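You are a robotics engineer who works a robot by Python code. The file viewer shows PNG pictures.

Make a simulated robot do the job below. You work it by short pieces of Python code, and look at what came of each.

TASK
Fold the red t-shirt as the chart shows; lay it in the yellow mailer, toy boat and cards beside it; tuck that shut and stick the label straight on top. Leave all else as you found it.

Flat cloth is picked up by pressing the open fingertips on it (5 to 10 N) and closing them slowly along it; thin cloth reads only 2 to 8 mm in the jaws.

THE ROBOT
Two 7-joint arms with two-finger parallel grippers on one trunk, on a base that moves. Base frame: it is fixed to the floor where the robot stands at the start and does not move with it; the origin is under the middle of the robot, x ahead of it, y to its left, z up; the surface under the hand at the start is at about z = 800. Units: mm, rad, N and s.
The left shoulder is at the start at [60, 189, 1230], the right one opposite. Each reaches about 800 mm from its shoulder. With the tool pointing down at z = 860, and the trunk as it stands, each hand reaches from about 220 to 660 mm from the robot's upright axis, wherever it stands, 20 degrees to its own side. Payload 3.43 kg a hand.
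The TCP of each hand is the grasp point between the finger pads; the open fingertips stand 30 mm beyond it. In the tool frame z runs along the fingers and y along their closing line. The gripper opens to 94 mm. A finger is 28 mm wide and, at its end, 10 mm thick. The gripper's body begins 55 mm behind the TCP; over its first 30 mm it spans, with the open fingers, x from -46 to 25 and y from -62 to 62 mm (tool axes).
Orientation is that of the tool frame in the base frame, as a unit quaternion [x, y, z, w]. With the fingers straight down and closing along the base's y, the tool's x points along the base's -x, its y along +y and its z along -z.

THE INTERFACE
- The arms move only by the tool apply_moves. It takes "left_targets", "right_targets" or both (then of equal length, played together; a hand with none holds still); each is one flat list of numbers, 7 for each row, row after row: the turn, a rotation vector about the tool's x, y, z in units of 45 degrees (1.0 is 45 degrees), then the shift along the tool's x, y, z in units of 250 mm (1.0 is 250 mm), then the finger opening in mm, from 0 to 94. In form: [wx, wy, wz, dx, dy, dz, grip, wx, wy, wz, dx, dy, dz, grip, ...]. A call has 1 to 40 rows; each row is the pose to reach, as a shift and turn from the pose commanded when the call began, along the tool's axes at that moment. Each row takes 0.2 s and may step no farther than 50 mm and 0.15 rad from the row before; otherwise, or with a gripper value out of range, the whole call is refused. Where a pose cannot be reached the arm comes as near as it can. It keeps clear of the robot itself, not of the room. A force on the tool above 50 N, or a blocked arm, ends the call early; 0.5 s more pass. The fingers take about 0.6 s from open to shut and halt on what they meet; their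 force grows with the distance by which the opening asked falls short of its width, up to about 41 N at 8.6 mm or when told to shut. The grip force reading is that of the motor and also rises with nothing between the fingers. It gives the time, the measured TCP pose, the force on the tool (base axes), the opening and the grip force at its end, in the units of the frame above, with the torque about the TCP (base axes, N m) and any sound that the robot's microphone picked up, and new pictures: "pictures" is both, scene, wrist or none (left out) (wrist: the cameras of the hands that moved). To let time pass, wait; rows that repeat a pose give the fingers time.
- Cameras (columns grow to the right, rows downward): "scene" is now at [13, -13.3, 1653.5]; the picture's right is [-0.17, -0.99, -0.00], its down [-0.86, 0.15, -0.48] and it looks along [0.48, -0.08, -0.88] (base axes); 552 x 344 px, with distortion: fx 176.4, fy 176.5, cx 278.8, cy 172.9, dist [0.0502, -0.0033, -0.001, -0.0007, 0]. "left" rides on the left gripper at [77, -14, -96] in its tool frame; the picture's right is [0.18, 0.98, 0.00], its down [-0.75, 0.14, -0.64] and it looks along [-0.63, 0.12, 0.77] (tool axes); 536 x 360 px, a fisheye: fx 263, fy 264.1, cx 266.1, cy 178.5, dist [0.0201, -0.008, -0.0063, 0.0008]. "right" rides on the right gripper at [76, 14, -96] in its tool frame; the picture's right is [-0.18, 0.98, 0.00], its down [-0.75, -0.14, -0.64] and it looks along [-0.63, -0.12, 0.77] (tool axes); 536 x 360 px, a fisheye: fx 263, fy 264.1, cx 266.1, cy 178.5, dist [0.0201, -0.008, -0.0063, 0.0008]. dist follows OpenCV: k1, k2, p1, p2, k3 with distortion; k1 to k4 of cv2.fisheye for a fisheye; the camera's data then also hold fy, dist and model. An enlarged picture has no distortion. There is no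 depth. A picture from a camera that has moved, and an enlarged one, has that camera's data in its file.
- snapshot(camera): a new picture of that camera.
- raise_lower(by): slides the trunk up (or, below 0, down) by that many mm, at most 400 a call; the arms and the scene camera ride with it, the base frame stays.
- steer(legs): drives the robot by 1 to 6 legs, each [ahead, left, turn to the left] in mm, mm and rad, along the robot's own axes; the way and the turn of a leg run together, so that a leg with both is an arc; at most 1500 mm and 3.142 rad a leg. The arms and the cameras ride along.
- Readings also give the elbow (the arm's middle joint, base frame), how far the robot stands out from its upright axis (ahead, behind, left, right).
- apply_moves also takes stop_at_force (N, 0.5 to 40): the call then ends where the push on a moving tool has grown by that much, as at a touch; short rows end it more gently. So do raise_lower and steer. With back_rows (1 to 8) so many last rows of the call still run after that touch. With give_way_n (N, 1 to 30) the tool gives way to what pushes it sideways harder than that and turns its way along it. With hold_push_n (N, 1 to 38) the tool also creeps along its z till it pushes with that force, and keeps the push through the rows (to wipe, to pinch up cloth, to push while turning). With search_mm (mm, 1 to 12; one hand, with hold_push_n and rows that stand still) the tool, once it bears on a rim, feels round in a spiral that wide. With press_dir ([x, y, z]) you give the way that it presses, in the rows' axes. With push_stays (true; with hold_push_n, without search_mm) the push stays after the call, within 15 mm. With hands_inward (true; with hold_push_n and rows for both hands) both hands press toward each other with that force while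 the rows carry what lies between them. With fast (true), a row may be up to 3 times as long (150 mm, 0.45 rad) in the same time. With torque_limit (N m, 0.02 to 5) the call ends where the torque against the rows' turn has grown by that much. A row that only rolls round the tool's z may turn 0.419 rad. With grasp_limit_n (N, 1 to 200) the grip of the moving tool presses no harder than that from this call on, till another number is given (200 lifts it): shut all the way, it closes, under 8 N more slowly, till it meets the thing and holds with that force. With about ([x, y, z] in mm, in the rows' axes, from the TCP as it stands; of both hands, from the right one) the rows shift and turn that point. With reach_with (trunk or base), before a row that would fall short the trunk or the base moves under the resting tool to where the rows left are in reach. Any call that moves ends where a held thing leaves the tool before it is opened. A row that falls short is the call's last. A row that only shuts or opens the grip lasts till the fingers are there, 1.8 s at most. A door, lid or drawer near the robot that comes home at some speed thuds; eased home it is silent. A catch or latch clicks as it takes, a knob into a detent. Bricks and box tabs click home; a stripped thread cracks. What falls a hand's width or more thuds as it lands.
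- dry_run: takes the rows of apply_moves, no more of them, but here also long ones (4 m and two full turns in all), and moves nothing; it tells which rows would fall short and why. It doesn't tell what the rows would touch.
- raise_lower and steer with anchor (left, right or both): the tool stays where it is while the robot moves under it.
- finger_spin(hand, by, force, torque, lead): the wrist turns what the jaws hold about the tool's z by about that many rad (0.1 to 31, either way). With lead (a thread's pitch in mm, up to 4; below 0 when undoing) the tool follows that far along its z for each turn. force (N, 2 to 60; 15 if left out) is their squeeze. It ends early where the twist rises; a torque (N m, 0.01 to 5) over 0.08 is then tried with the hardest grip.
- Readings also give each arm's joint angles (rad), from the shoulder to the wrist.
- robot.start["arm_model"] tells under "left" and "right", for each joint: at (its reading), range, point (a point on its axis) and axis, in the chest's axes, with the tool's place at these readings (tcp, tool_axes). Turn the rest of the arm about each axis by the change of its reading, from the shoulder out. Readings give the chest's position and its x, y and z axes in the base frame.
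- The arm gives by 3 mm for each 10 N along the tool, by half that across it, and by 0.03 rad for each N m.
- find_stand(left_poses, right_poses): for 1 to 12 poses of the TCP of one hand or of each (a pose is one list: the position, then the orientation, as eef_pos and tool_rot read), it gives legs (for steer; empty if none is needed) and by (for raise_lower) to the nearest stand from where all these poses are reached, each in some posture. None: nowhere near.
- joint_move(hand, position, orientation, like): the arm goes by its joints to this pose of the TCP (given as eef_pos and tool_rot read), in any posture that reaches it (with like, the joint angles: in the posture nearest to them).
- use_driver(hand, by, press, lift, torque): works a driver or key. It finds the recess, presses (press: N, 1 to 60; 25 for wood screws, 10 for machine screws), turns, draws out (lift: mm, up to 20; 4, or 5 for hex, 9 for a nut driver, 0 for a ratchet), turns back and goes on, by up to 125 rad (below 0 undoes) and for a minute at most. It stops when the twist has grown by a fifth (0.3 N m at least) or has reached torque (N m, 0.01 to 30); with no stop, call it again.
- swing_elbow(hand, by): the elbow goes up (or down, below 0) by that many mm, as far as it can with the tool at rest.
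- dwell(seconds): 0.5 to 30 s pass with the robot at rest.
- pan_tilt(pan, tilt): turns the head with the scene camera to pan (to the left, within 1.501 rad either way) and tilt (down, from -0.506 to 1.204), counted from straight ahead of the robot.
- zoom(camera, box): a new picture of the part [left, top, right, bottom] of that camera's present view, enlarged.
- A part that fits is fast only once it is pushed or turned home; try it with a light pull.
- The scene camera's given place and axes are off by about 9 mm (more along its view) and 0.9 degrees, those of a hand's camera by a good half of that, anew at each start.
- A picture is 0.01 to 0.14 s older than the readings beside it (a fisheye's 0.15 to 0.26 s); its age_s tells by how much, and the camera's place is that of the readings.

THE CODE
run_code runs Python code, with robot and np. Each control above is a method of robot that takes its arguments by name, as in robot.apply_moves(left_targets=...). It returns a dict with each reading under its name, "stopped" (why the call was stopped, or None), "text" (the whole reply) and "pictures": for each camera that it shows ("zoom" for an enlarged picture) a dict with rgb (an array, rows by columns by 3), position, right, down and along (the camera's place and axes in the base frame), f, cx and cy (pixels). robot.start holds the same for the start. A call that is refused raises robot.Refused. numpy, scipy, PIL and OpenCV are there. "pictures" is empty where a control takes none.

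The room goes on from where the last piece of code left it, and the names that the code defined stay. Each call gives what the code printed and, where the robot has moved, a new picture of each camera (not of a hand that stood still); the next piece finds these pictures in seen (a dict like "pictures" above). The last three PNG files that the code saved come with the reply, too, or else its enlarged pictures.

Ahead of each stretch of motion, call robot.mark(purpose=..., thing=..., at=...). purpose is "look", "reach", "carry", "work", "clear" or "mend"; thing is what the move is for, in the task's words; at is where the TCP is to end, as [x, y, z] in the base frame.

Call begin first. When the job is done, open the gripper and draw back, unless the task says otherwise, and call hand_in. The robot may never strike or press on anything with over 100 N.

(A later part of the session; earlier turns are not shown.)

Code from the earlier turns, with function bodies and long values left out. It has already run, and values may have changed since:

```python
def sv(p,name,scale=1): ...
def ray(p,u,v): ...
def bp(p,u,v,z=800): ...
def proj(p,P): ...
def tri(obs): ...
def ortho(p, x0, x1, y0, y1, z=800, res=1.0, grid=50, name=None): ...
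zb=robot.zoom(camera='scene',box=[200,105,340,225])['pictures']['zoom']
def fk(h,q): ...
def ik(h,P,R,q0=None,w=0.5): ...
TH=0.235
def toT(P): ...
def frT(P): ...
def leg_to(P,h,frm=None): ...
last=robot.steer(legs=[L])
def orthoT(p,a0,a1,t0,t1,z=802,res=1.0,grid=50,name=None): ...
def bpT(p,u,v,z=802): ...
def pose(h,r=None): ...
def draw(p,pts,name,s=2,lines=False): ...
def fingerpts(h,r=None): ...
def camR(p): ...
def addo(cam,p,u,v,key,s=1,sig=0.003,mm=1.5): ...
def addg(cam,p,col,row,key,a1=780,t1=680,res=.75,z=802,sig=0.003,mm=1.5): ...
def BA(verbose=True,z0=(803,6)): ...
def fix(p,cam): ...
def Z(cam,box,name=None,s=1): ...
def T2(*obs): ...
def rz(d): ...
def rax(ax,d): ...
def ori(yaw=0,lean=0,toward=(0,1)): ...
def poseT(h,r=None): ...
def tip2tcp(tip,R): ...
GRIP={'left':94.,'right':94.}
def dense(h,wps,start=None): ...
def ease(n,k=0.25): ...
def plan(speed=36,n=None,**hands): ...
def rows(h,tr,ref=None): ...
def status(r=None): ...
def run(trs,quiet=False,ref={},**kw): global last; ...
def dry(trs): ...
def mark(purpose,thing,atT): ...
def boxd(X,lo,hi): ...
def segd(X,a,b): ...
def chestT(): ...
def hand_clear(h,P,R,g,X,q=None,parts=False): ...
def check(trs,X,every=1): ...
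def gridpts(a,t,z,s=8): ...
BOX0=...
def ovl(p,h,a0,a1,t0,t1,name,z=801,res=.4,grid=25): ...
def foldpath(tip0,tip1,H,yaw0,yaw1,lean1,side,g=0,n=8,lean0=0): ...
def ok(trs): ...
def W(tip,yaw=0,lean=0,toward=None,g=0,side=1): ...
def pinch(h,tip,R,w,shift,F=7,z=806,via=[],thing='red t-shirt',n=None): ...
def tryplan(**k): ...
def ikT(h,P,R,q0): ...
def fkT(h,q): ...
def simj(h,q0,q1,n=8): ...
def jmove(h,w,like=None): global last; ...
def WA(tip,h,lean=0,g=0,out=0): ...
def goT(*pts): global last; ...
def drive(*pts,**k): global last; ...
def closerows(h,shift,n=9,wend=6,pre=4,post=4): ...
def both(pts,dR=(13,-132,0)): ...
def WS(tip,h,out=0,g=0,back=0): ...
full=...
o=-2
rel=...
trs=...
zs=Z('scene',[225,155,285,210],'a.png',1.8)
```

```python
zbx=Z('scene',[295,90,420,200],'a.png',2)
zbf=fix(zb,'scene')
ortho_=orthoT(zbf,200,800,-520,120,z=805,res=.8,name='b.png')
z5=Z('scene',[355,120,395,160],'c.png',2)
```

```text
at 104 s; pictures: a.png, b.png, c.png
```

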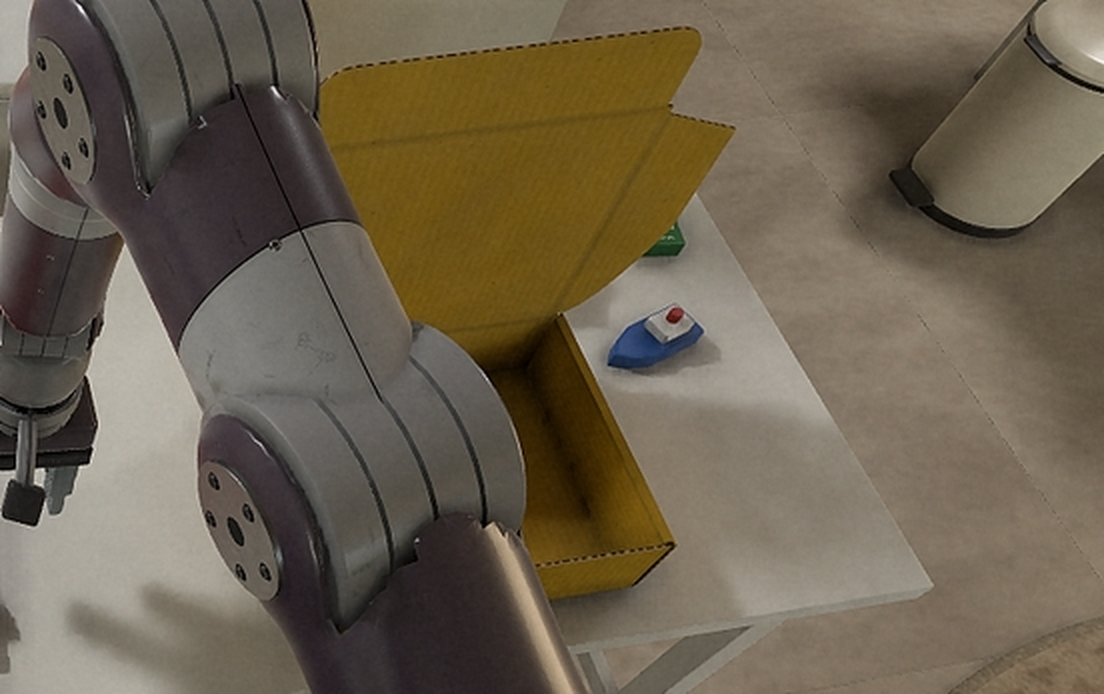

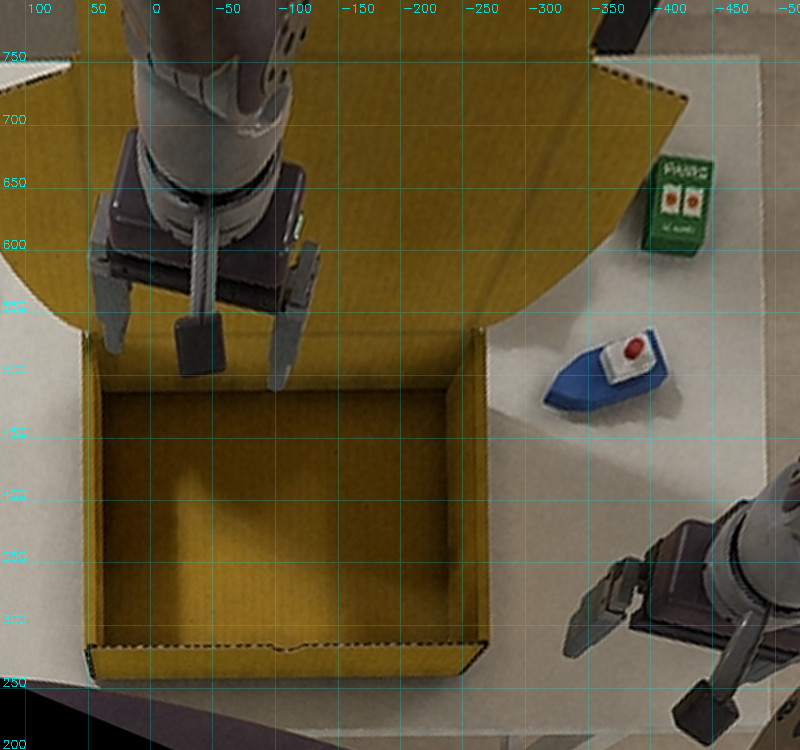

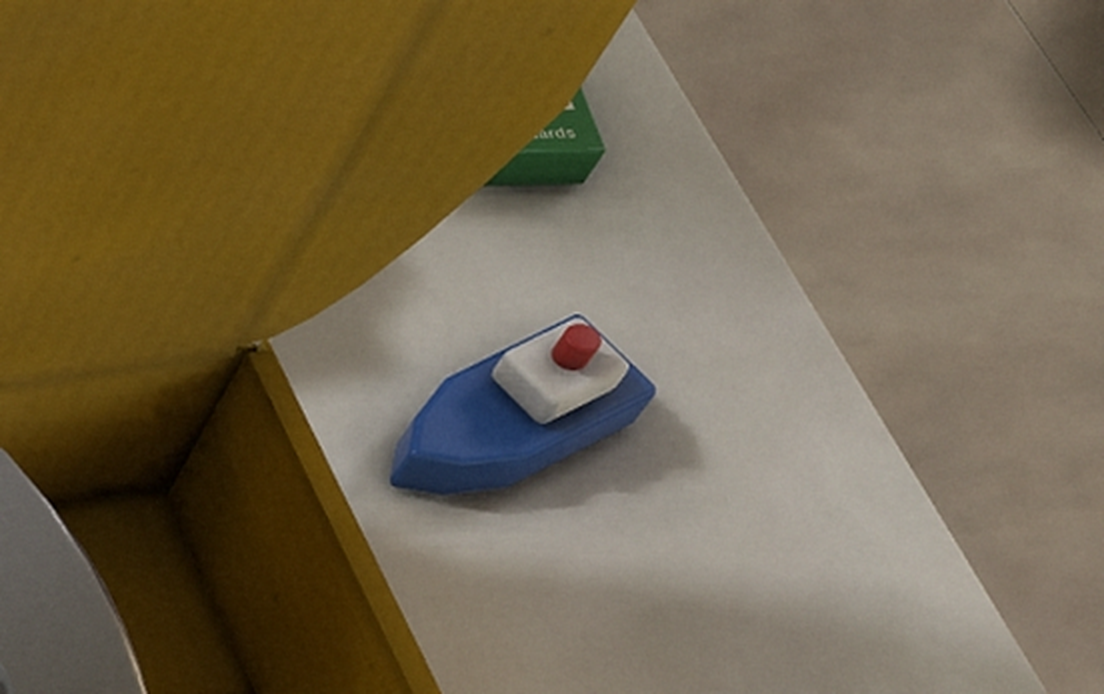

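```python
z1=Z('left',[50,0,330,200]); z2=Z('right',[230,0,480,200])
ovl(z1,'left',260,500,330,530,'a.png',z=815,res=.3)
ovl(z2,'right',260,500,210,410,'b.png',z=815,res=.3)
for n,a,b in(('eye',(z1,),()),): pass
```

```text
at 104 s; pictures: a.png, b.png
```

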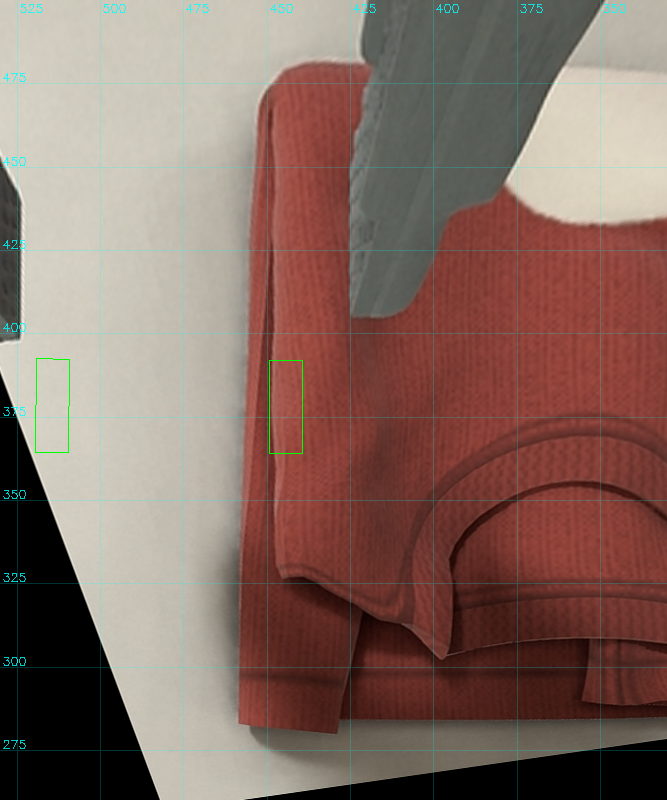

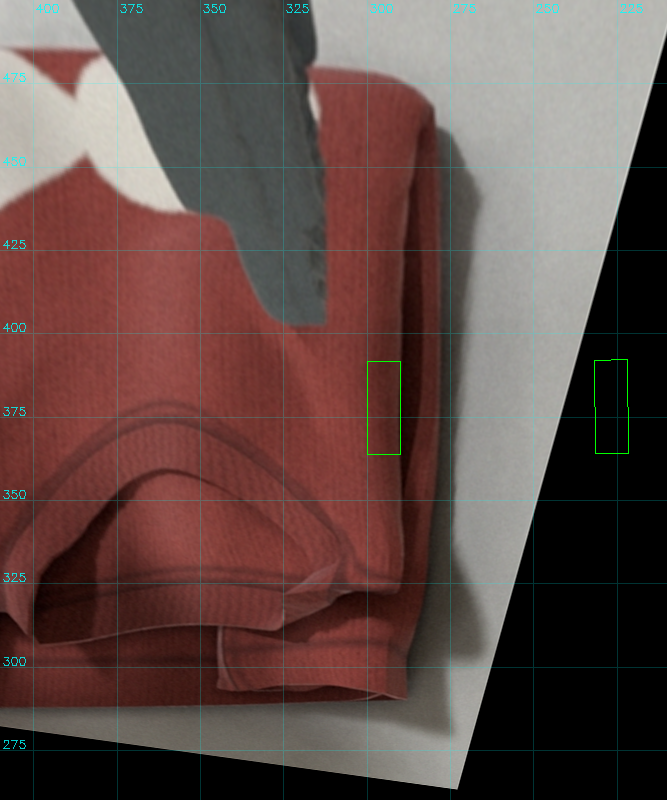

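```python
trs=ok(plan(n=8,left=[WS([383,445,850],'left',10,42),WS([383,441.5,811],'left',10,42)],right=[WS([387,290,850],'right',10,46),WS([387,293.5,811],'right',10,46)]))
mark('reach','folded red t-shirt, both sides',[385,368,835])
run(trs,quiet=True)
run({h:[(*poseT(h),GRIP[h])]*4 for h in('left','right')},hold_push_n=7)
z1=Z('left',[130,20,400,220],'a.png',1.5); z2=Z('right',[140,20,410,220],'b.png',1.5)
zs=Z('scene',[225,160,285,210],'c.png',1.8)
```

```text
left tcp [382.9 446.2 834.9] tip [383.  441.1 805.3] z [ 0.   -0.17 -0.99] F [-0.4  1.   3.8] w 41.8 gf 0.0
right tcp [386.8 289.9 832.8] tip [386.7 295.3 803.3] z [-0.    0.18 -0.98] F [-0.7 -0.2  1.8] w 44.8 gf 0.1
stopped None t 107.5 chest [ -67.  297. 1230.]
["left joints allow a turn about the tool's z of: [2.618, -3.84]", "right joints allow a turn about the tool's z of: [3.316, -2.793]"]
at 108 s; pictures: scene, right, left, a.png, b.png, c.png
```

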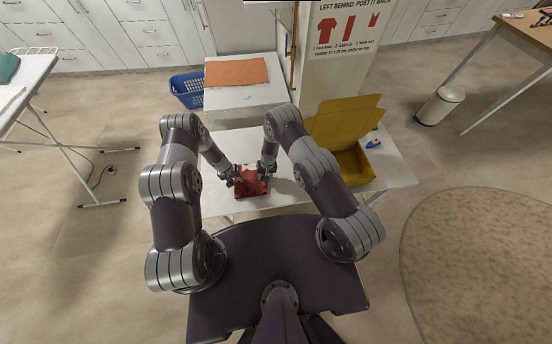

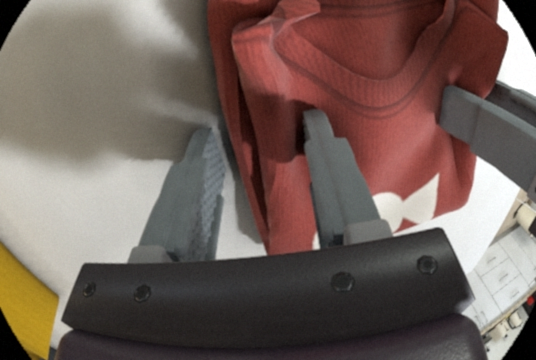

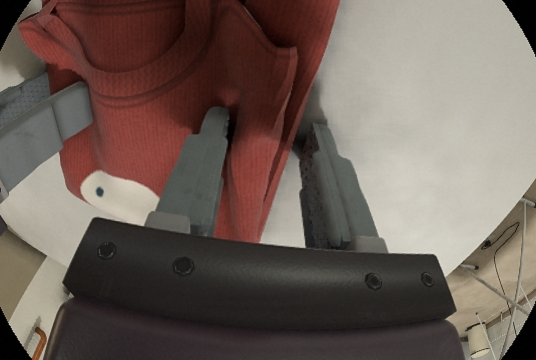

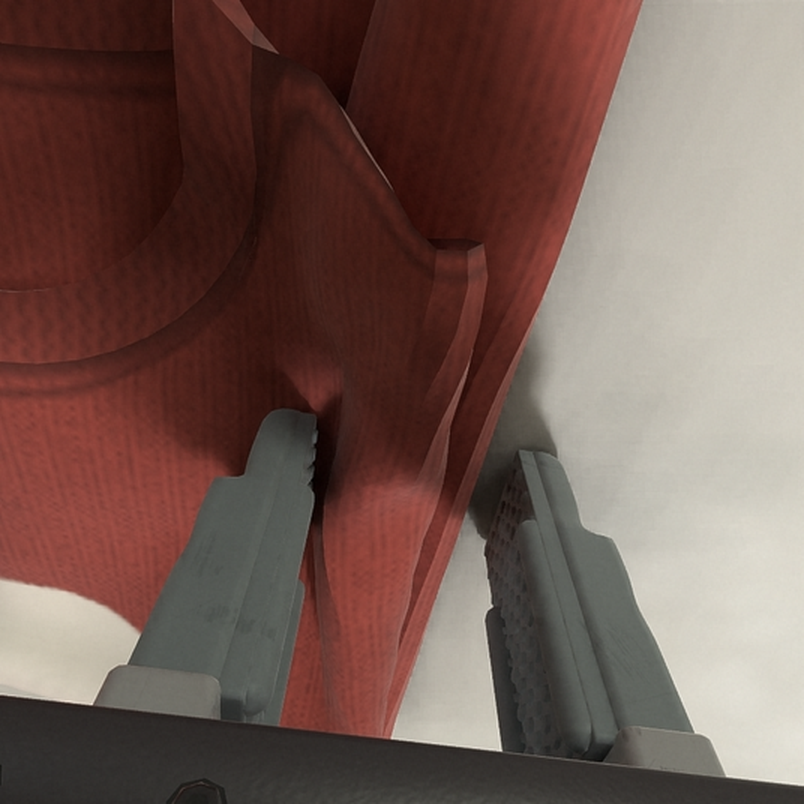

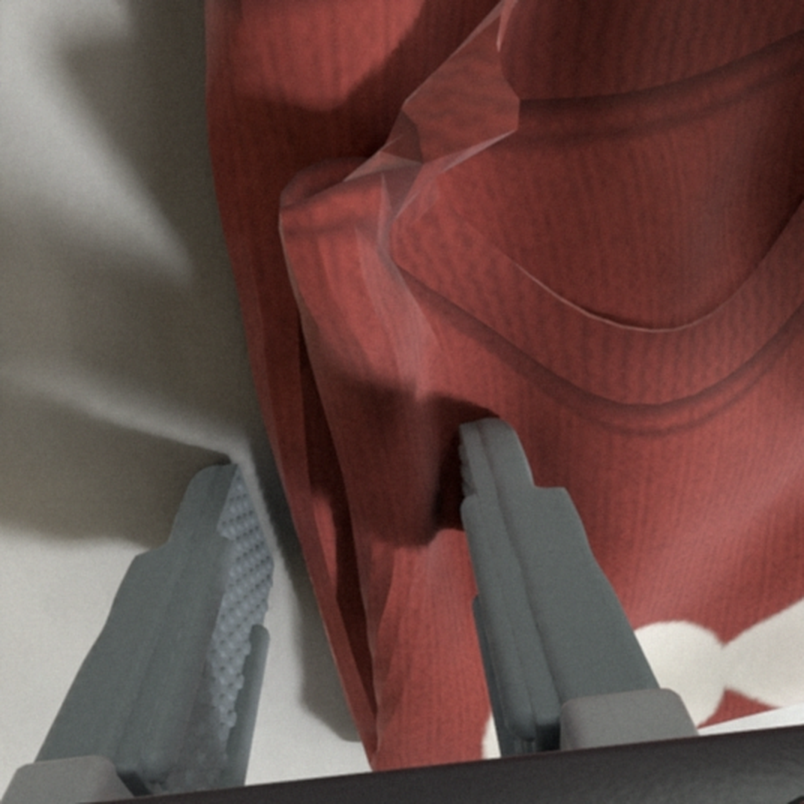

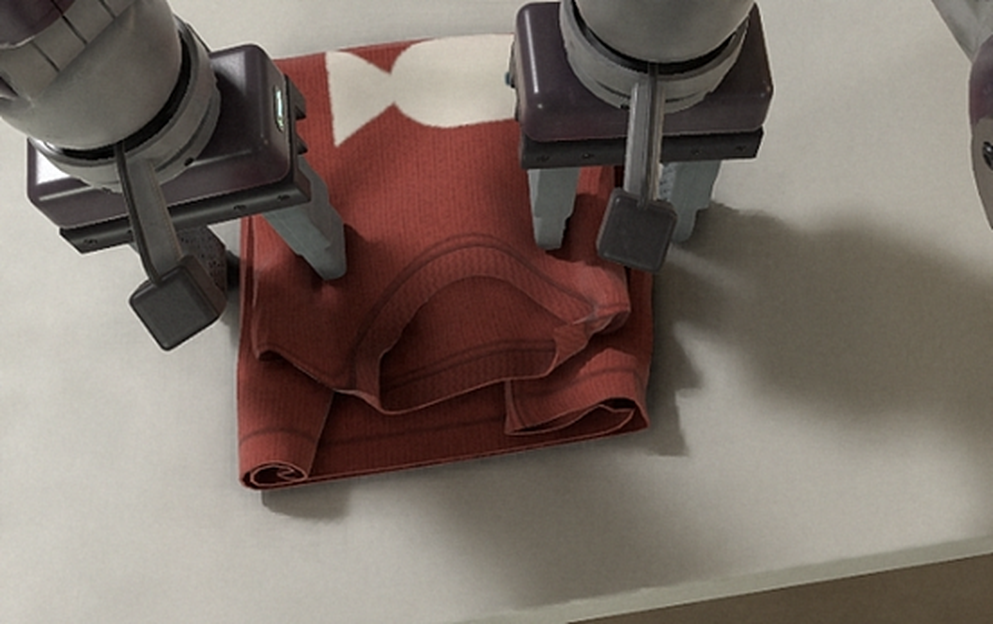

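```python
mark('reach','folded red t-shirt, both sides',[385,368,833])
def closerows(h,shift,n=7,wlast=16,wend=10,pre=2,post=4):
    P,R=poseT(h); w=GRIP[h]; gs=np.linspace(w,wlast,n+1)[1:]
    return [(P,R,w)]*pre+[(P+np.array(shift)*(w-g)/2,R,g) for g in gs]+[(P+np.array(shift)*(w-wend)/2,R,0)]*post
run({'left':closerows('left',[0,-1,0]),'right':closerows('right',[0,1,0])},hold_push_n=7,grasp_limit_n=18)
z1=Z('left',[130,20,400,220],'a.png',1.5); z2=Z('right',[140,20,410,220],'b.png',1.5)
zs=Z('scene',[225,160,285,210],'c.png',1.8)
```

```text
left tcp [383.9 430.  836.5] tip [384.2 424.8 807. ] z [ 0.01 -0.18 -0.98] F [0.3 0.5 7. ] w 7.6 gf 20.9
right tcp [387.1 307.7 833.9] tip [387.2 313.  804.4] z [ 0.    0.18 -0.98] F [-0.1 -1.2  8. ] w 9.1 gf 13.7
stopped None t 111.0 chest [ -68.  296. 1230.]
["left joints allow a turn about the tool's z of: [2.618, -3.665]", "right joints allow a turn about the tool's z of: [3.142, -2.793]"]
at 112 s; pictures: scene, right, left, a.png, b.png, c.png
```

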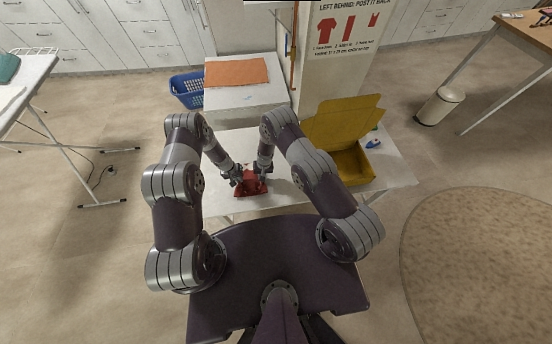

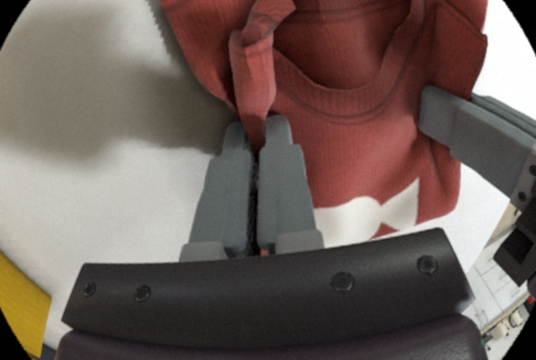

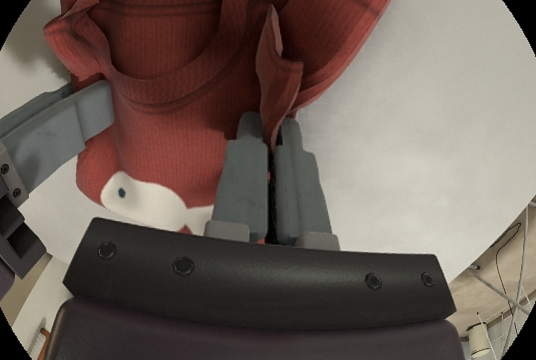

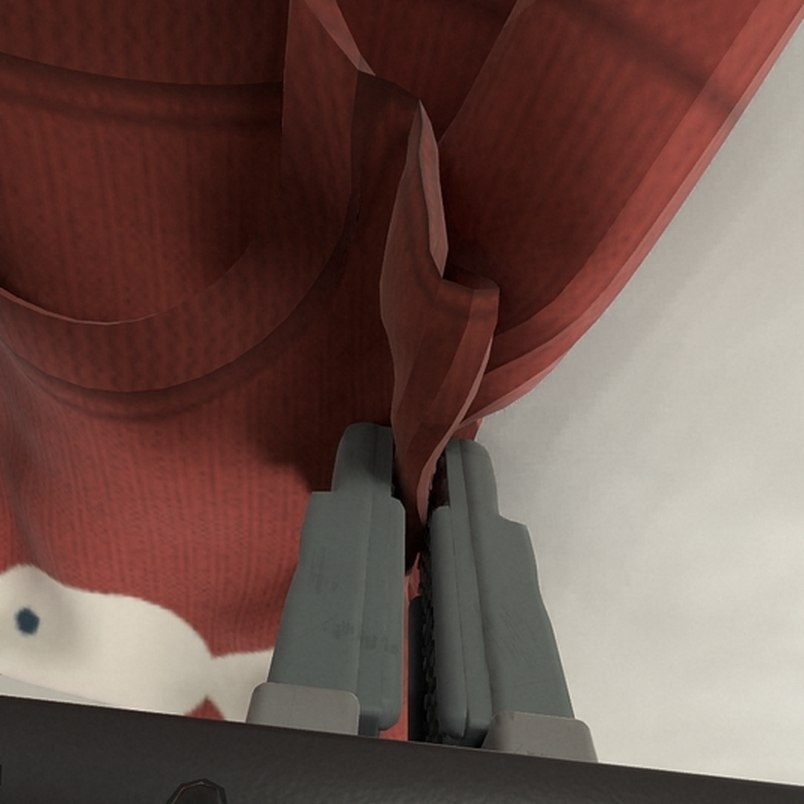

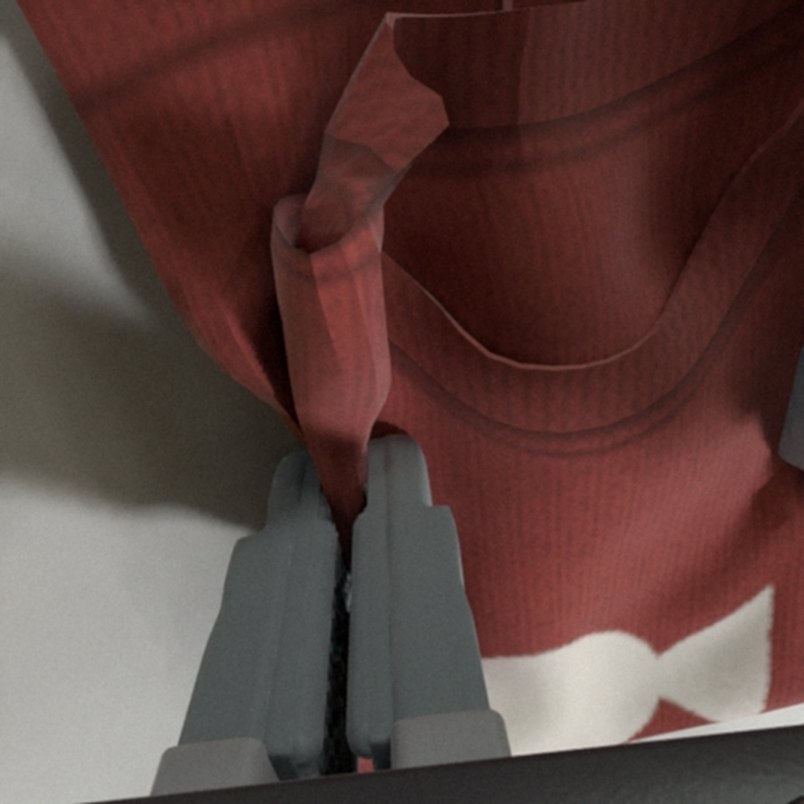

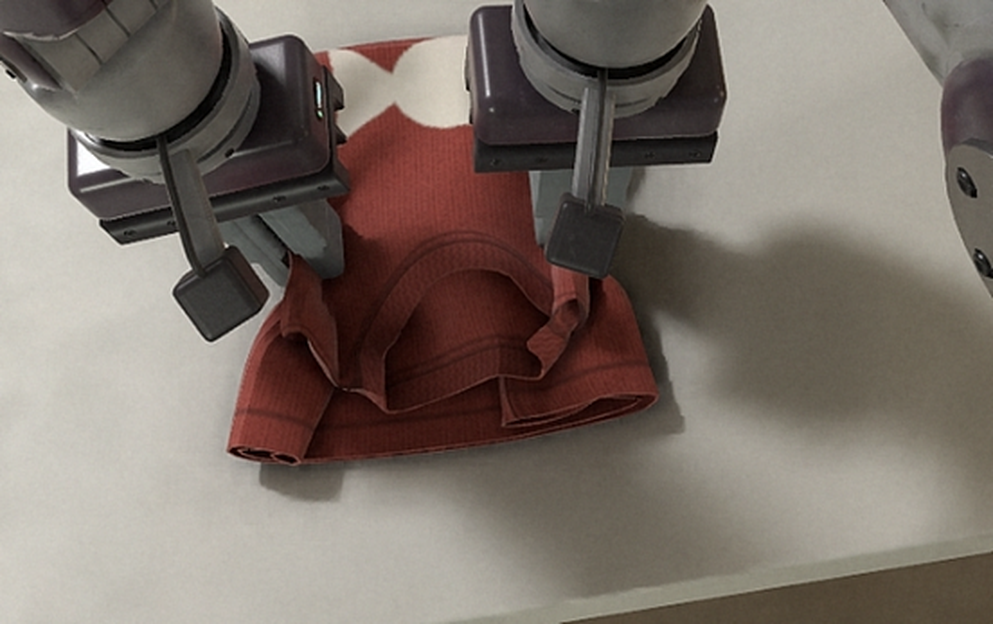

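```python
mark('carry','folded red t-shirt',[380,368,885])
run(ok(plan(n=6,left=[WS([381,425,855],'left',10,0)],right=[WS([384,312,853],'right',10,0)])))
z1=Z('left',[100,0,440,220],'a.png',1.5); z2=Z('right',[100,0,440,220],'b.png',1.5)
zs=Z('scene',[220,155,290,212],'c.png',1.8)
```

```text
left tcp [380.4 429.3 882.1] tip [380.1 424.4 852.5] z [-0.01 -0.17 -0.99] F [ 0.  -0.7 -0.4] w 7.2 gf 19.9
right tcp [384.1 306.7 880. ] tip [384.  311.8 850.4] z [-0.    0.17 -0.99] F [-0.6  0.6 -0.1] w 7.2 gf 15.1
stopped None t 113.5 chest [ -67.  297. 1230.]
["left joints allow a turn about the tool's z of: [2.618, -3.491]", "right joints allow a turn about the tool's z of: [3.142, -2.793]"]
at 114 s; pictures: scene, right, left, a.png, b.png, c.png
```

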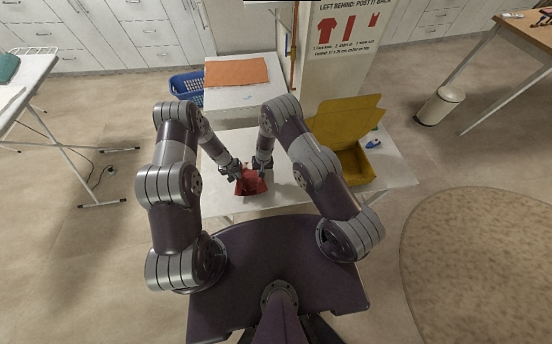

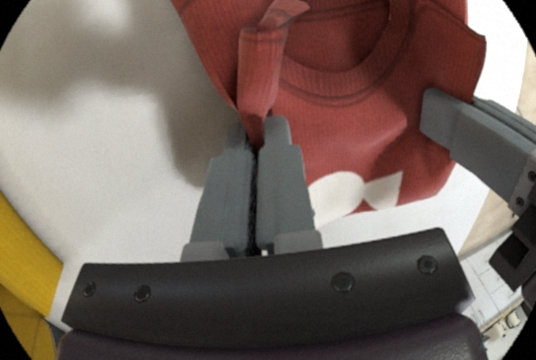

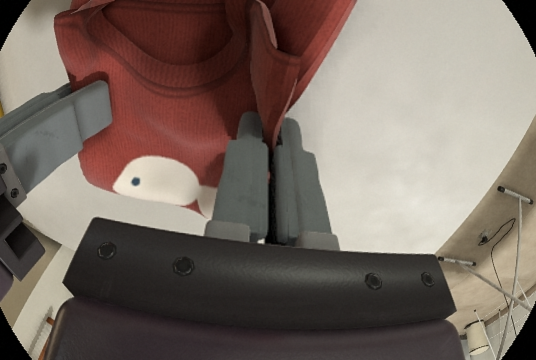

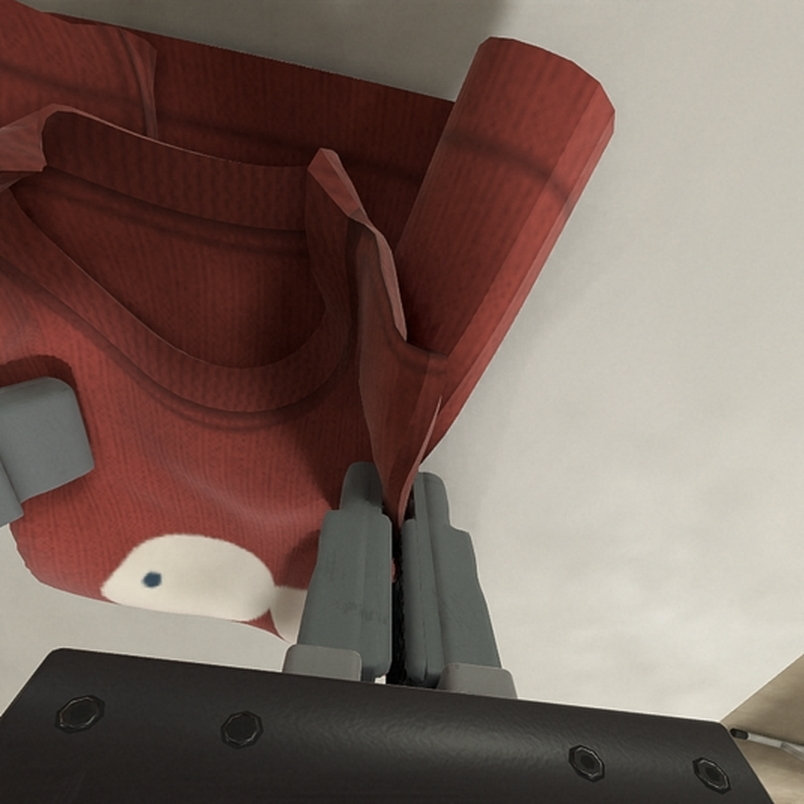

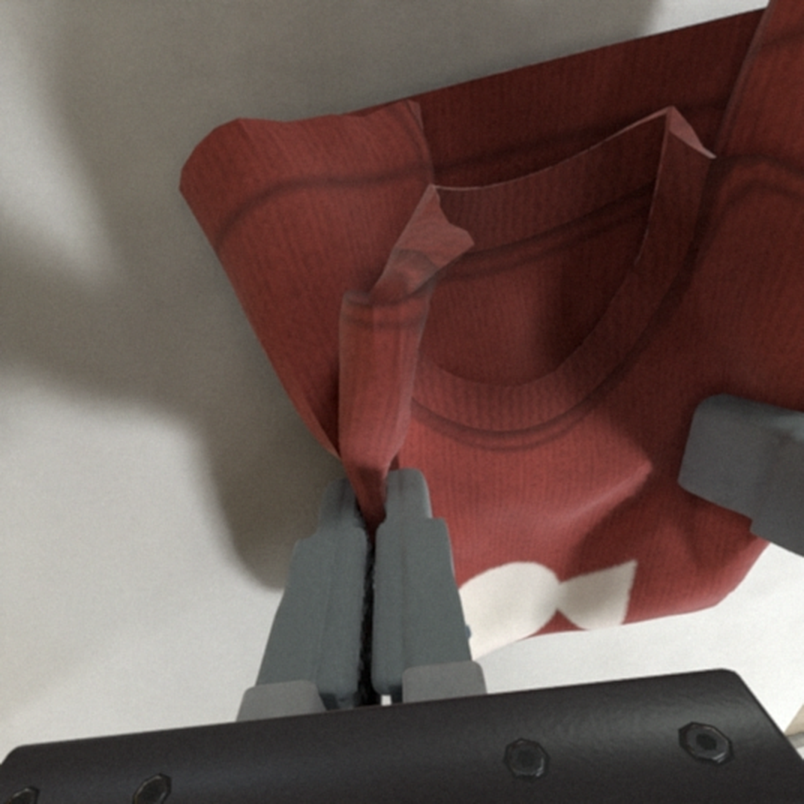

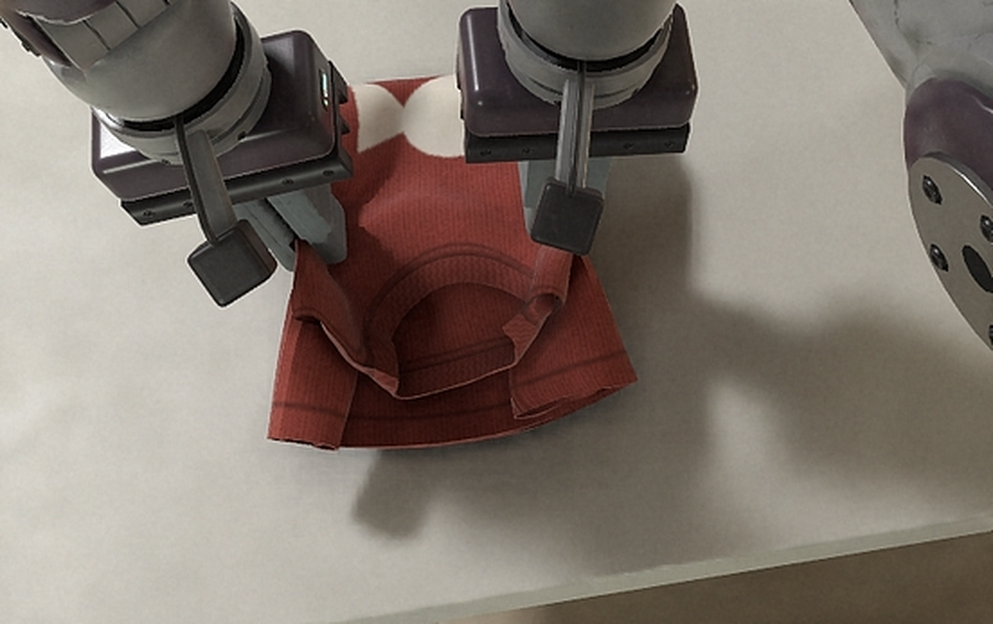

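```python
mark('carry','folded red t-shirt',[378,-62,990])
run(ok(plan(n=7,left=[WS([338,425,962],'left',10,0)],right=[WS([341,312,960],'right',10,0)])),quiet=True)
x,y,h=last['robot x, y, heading']; b=toT([x,y,0])
drive((b[0]+38,b[1]-430,h-TH))
z1=Z('left',[100,0,500,240],'a.png',1.5); z2=Z('right',[40,0,440,240],'b.png',1.5)
zs=Z('scene',[200,120,340,225],'c.png',1.8)
```

```text
left tcp [376.    4.3 991. ] tip [376.2  -1.1 961.5] z [ 0.01 -0.18 -0.98] F [-0.  -0.1 -0.3] w 7.2 gf 19.5
right tcp [ 380.  -120.2  989.8] tip [ 379.9 -114.8  960.3] z [-0.    0.18 -0.98] F [-0.4  0.4 -0.1] w 7.2 gf 14.7
stopped None t 119.0 chest [ -28. -132. 1230.]
base [ -26.9 -131.7    0. ] 0.004
at 119 s; pictures: scene, right, left, a.png, b.png, c.png
```

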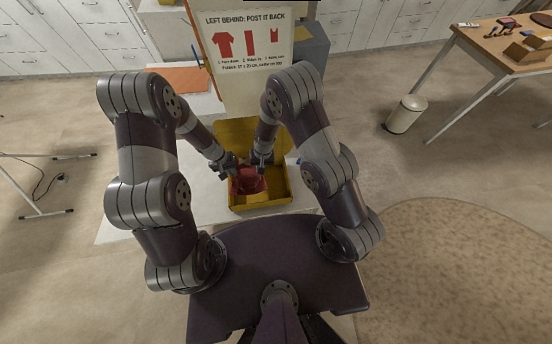

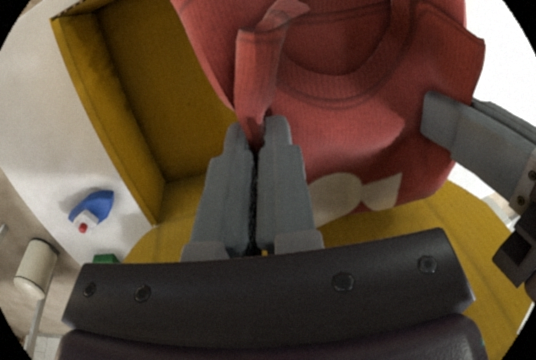

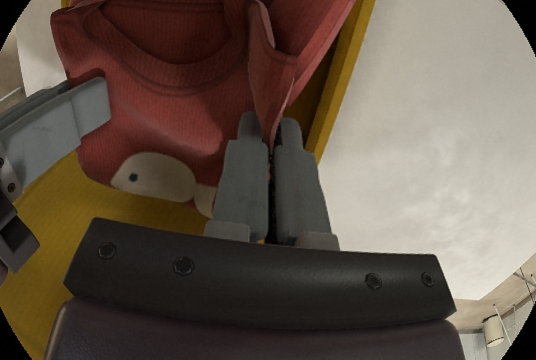

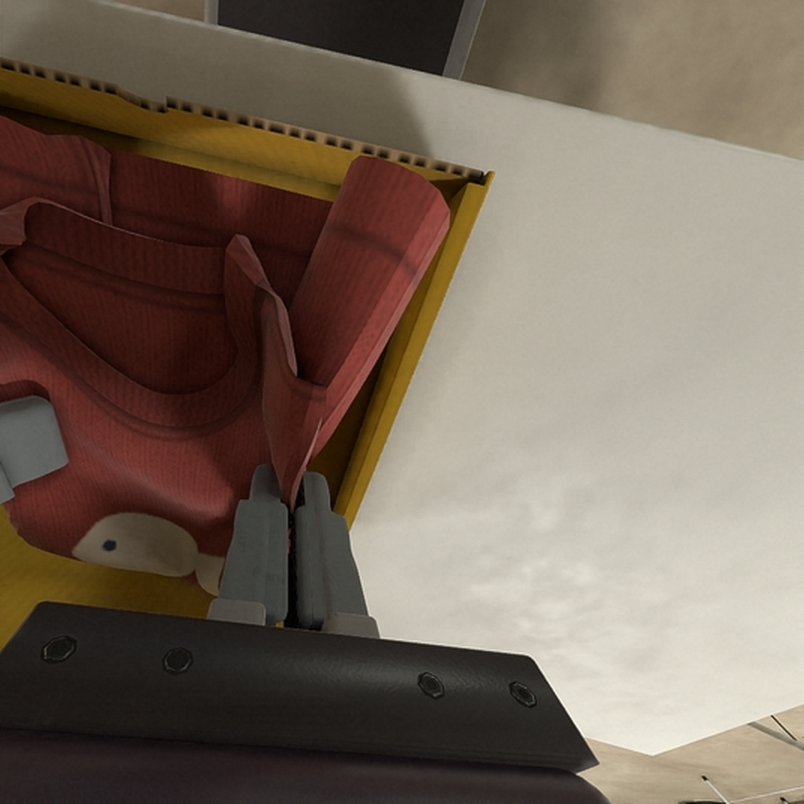

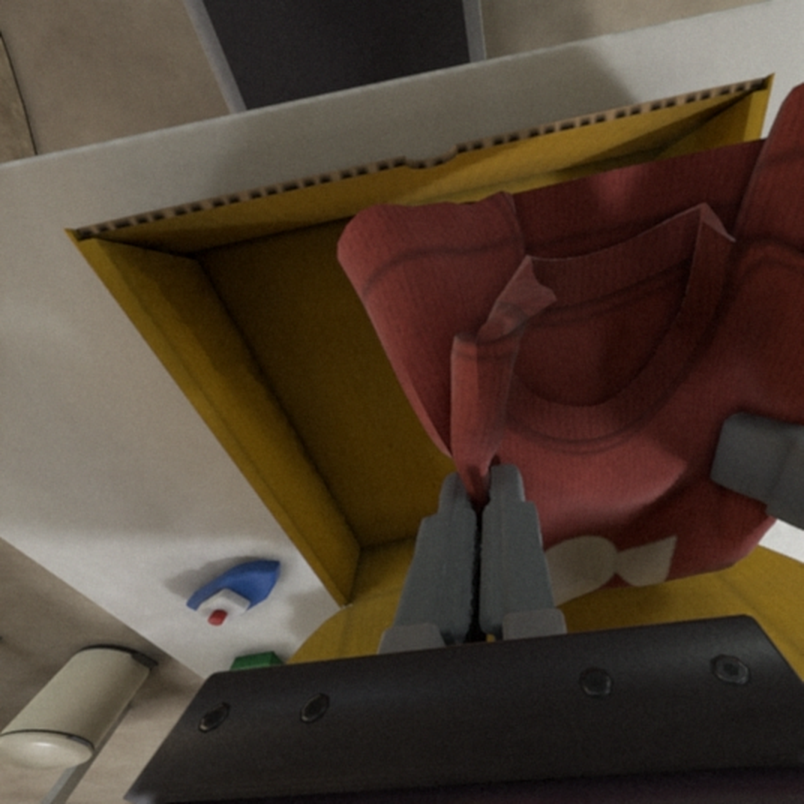

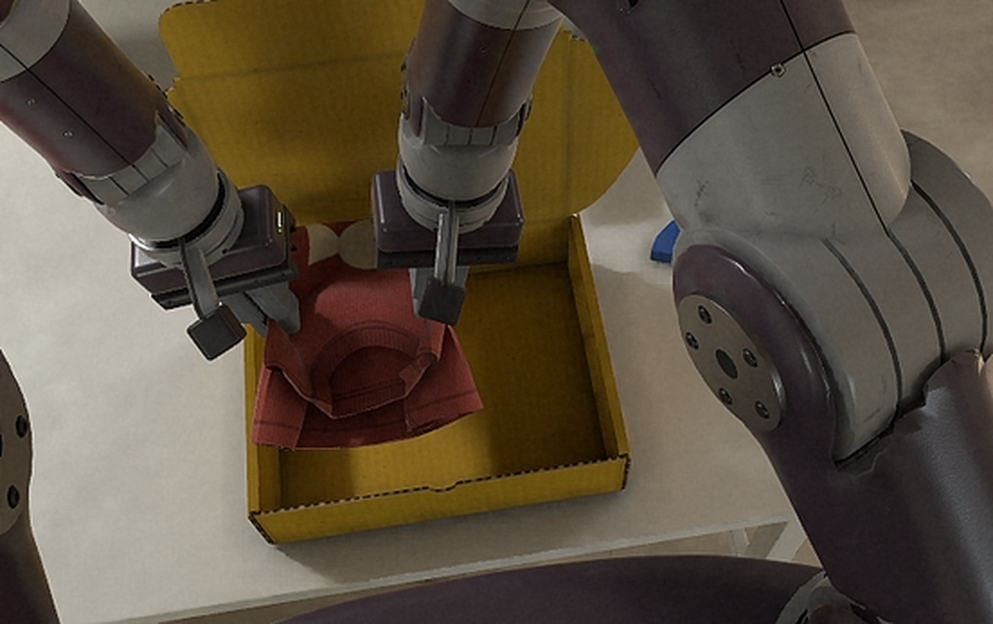

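```python
print('FL',T2((z1,494,172,1.5),(z2,773,74,1.5),(zs,248,513,1.8)))
print('FR',T2((z2,65,230,1.5),(zs,631,454,1.8)))
print('BR top',T2((z2,346,606,1.5),(zs,576,214,1.8)))
print('BR floor',T2((z2,360,546,1.5),(zs,566,261,1.8)))
print('FR floor',bpT(z2,197/1.5,254/1.5,801).round(0))
print('left wall inner/outer',bpT(z1,337/1.5,508/1.5,875).round(0),bpT(z1,351/1.5,512/1.5,875).round(0))
print('hemL',T2((z1,448,215,1.5),(zs,253,441,1.8)))
print('hemR',T2((z2,338,250,1.5),(zs,482,407,1.8)))
print('eye',T2((z1,110,546,1.5),(zs,372,237,1.8)))
print('hem mid',T2((z1,230,175,1.5),(z2,620,168,1.5)))
print('tail',T2((z1,198,565,1.5),(z2,617,565,1.5),(zs,340,240,1.8)))
```

```text
FL (array([261.,  45., 873.]), [2.4, 2.2, 0.9])
FR (array([ 267., -253.,  868.]), [1.1, 1.1])
BR top (array([ 501., -245.,  869.]), [3.4, 3.4])
BR floor (array([ 493., -238.,  800.]), [1.3, 1.3])
FR floor [ 272. -240.  801.]
left wall inner/outer [427.  31. 875.] [427.  42. 875.]
hemL (array([285.,  23., 954.]), [0.3, 0.3])
hemR (array([ 296., -142.,  934.]), [1.3, 1.3])
eye (array([423., -77., 978.]), [4.0, 4.0])
hem mid (array([286., -46., 924.]), [2.5, 2.5])
tail (array([450., -46., 946.]), [1.4, 1.9, 0.8])
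at 119 s; pictures: none, as the robot has not moved
```

```python
mark('carry','folded red t-shirt',[384,-68,840])
trs=ok(plan(n=14,left=[WS([380,-12,915],'left',8,0),WS([382,-12,850],'left',6,0),WS([382,-11,812],'left',6,0)],right=[WS([384,-125,914],'right',10,0),WS([386,-125,848],'right',10,0),WS([386,-124,810],'right',10,0)]))
run(trs)
z1=Z('left',[100,0,440,220],'a.png',1.5); z2=Z('right',[100,0,440,220],'b.png',1.5)
zs=Z('scene',[215,150,305,218],'c.png',1.8)
```

```text
left tcp [381.6  -7.3 842.8] tip [381.6 -10.5 813. ] z [-0.   -0.11 -0.99] F [0.9 0.6 3.1] w 7.2 gf 20.0
right tcp [ 385.6 -129.   840.5] tip [ 385.4 -123.8  811. ] z [-0.    0.17 -0.98] F [-1.9 -0.6  5.3] w 7.2 gf 15.2
stopped None t 122.2 chest [ -28. -132. 1230.]
["left joints allow a turn about the tool's z of: [2.793, -4.189]", "right joints allow a turn about the tool's z of: [3.665, -2.967]"]
at 122 s; pictures: scene, right, left, a.png, b.png, c.png
```

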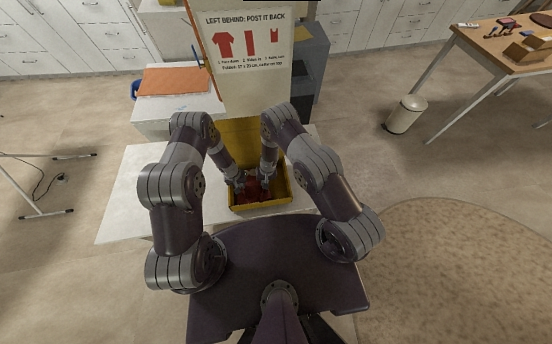

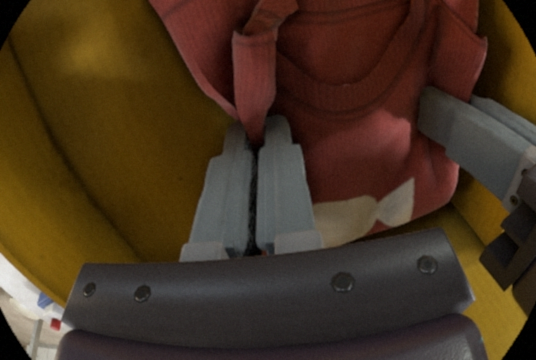

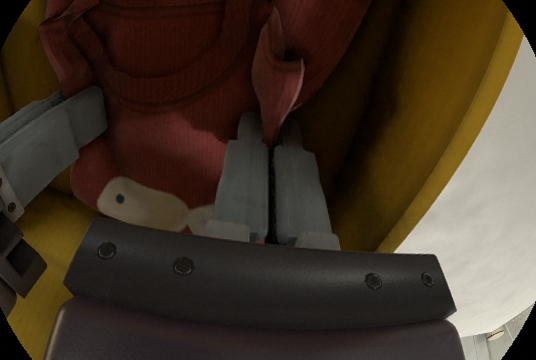

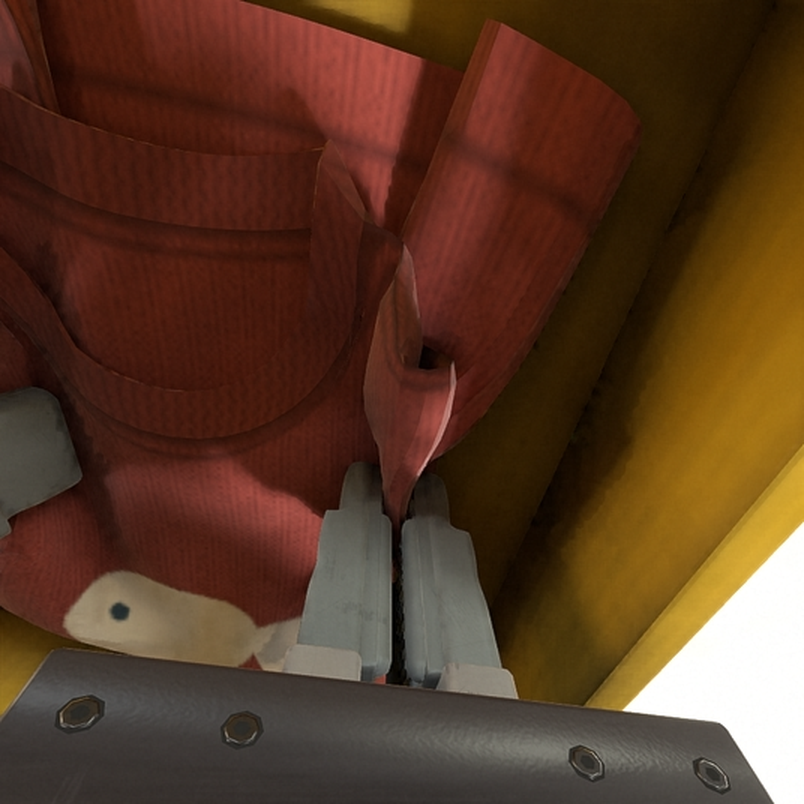

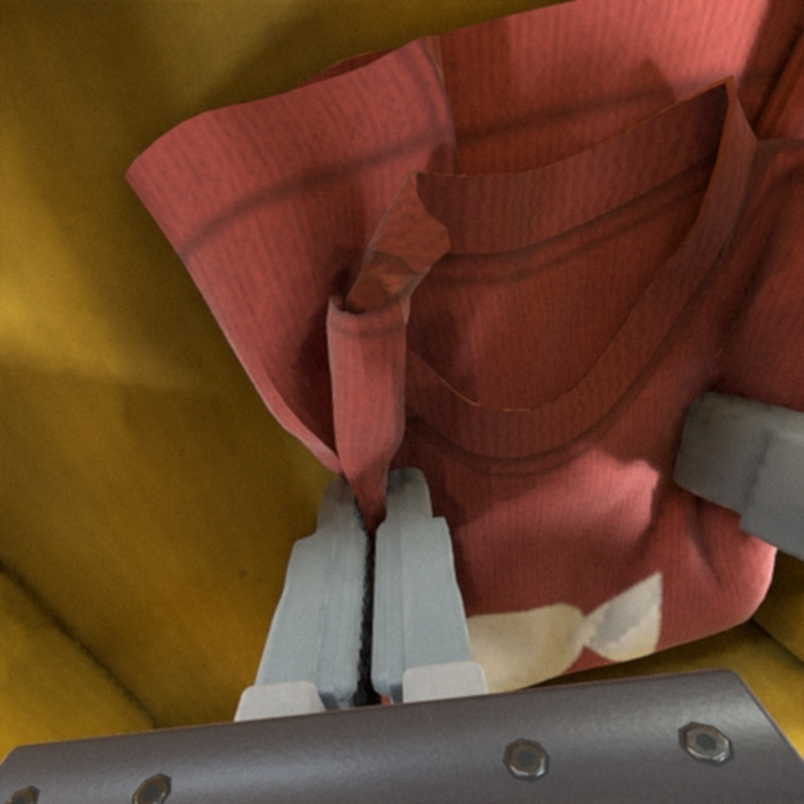

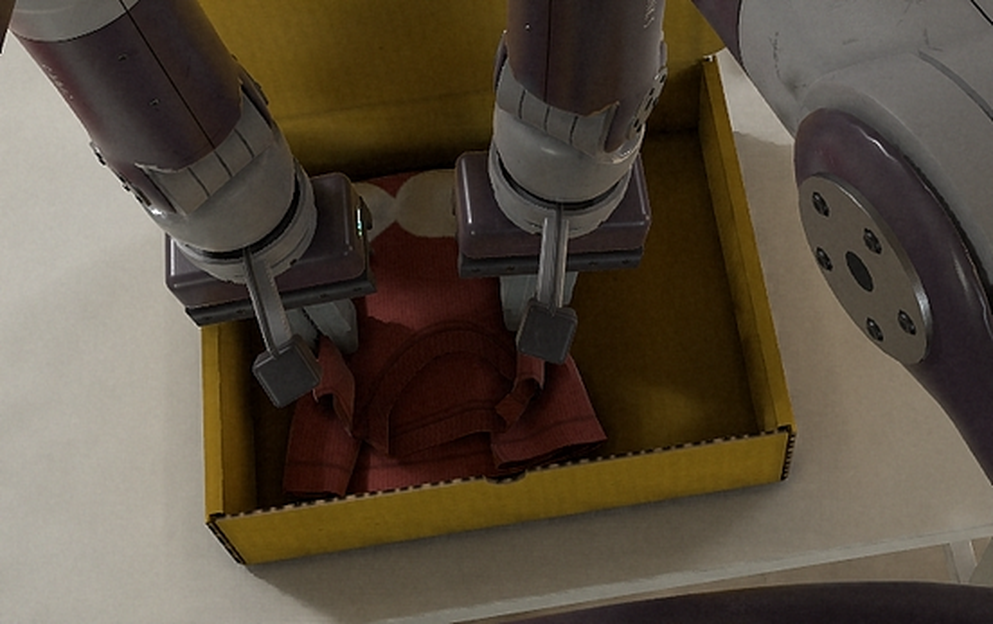

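```python
mark('clear','folded red t-shirt',[382,-70,900])
trs=ok(plan(n=12,left=[WS([382,-8,816],'left',6,28),WS([382,-5,835],'left',5,28),WS([382,2,858],'left',4,28)],right=[WS([386,-141,816],'right',10,42),WS([386,-156,832],'right',8,42),WS([386,-178,852],'right',6,42)]))
run(trs)
zs=Z('scene',[215,150,305,218],'c.png',1.8)
z1=Z('left',[60,0,400,220],'a.png',1.5); z2=Z('right',[140,0,480,220],'b.png',1.5)
```

```text
left tcp [382.1   3.6 887. ] tip [382.2   1.6 857.1] z [ 0.   -0.07 -1.  ] F [ 0.   0.1 -0.3] w 28.5 gf 0.1
right tcp [ 386.3 -180.8  880.8] tip [ 386.5 -177.6  851. ] z [ 0.    0.11 -0.99] F [-0.2  0.3  0.1] w 41.8 gf 0.0
stopped None t 125.6 chest [ -28. -132. 1230.]
["left joints allow a turn about the tool's z of: [2.793, -3.491]", "right joints allow a turn about the tool's z of: [3.316, -2.967]"]
at 126 s; pictures: scene, right, left, c.png, a.png, b.png
```

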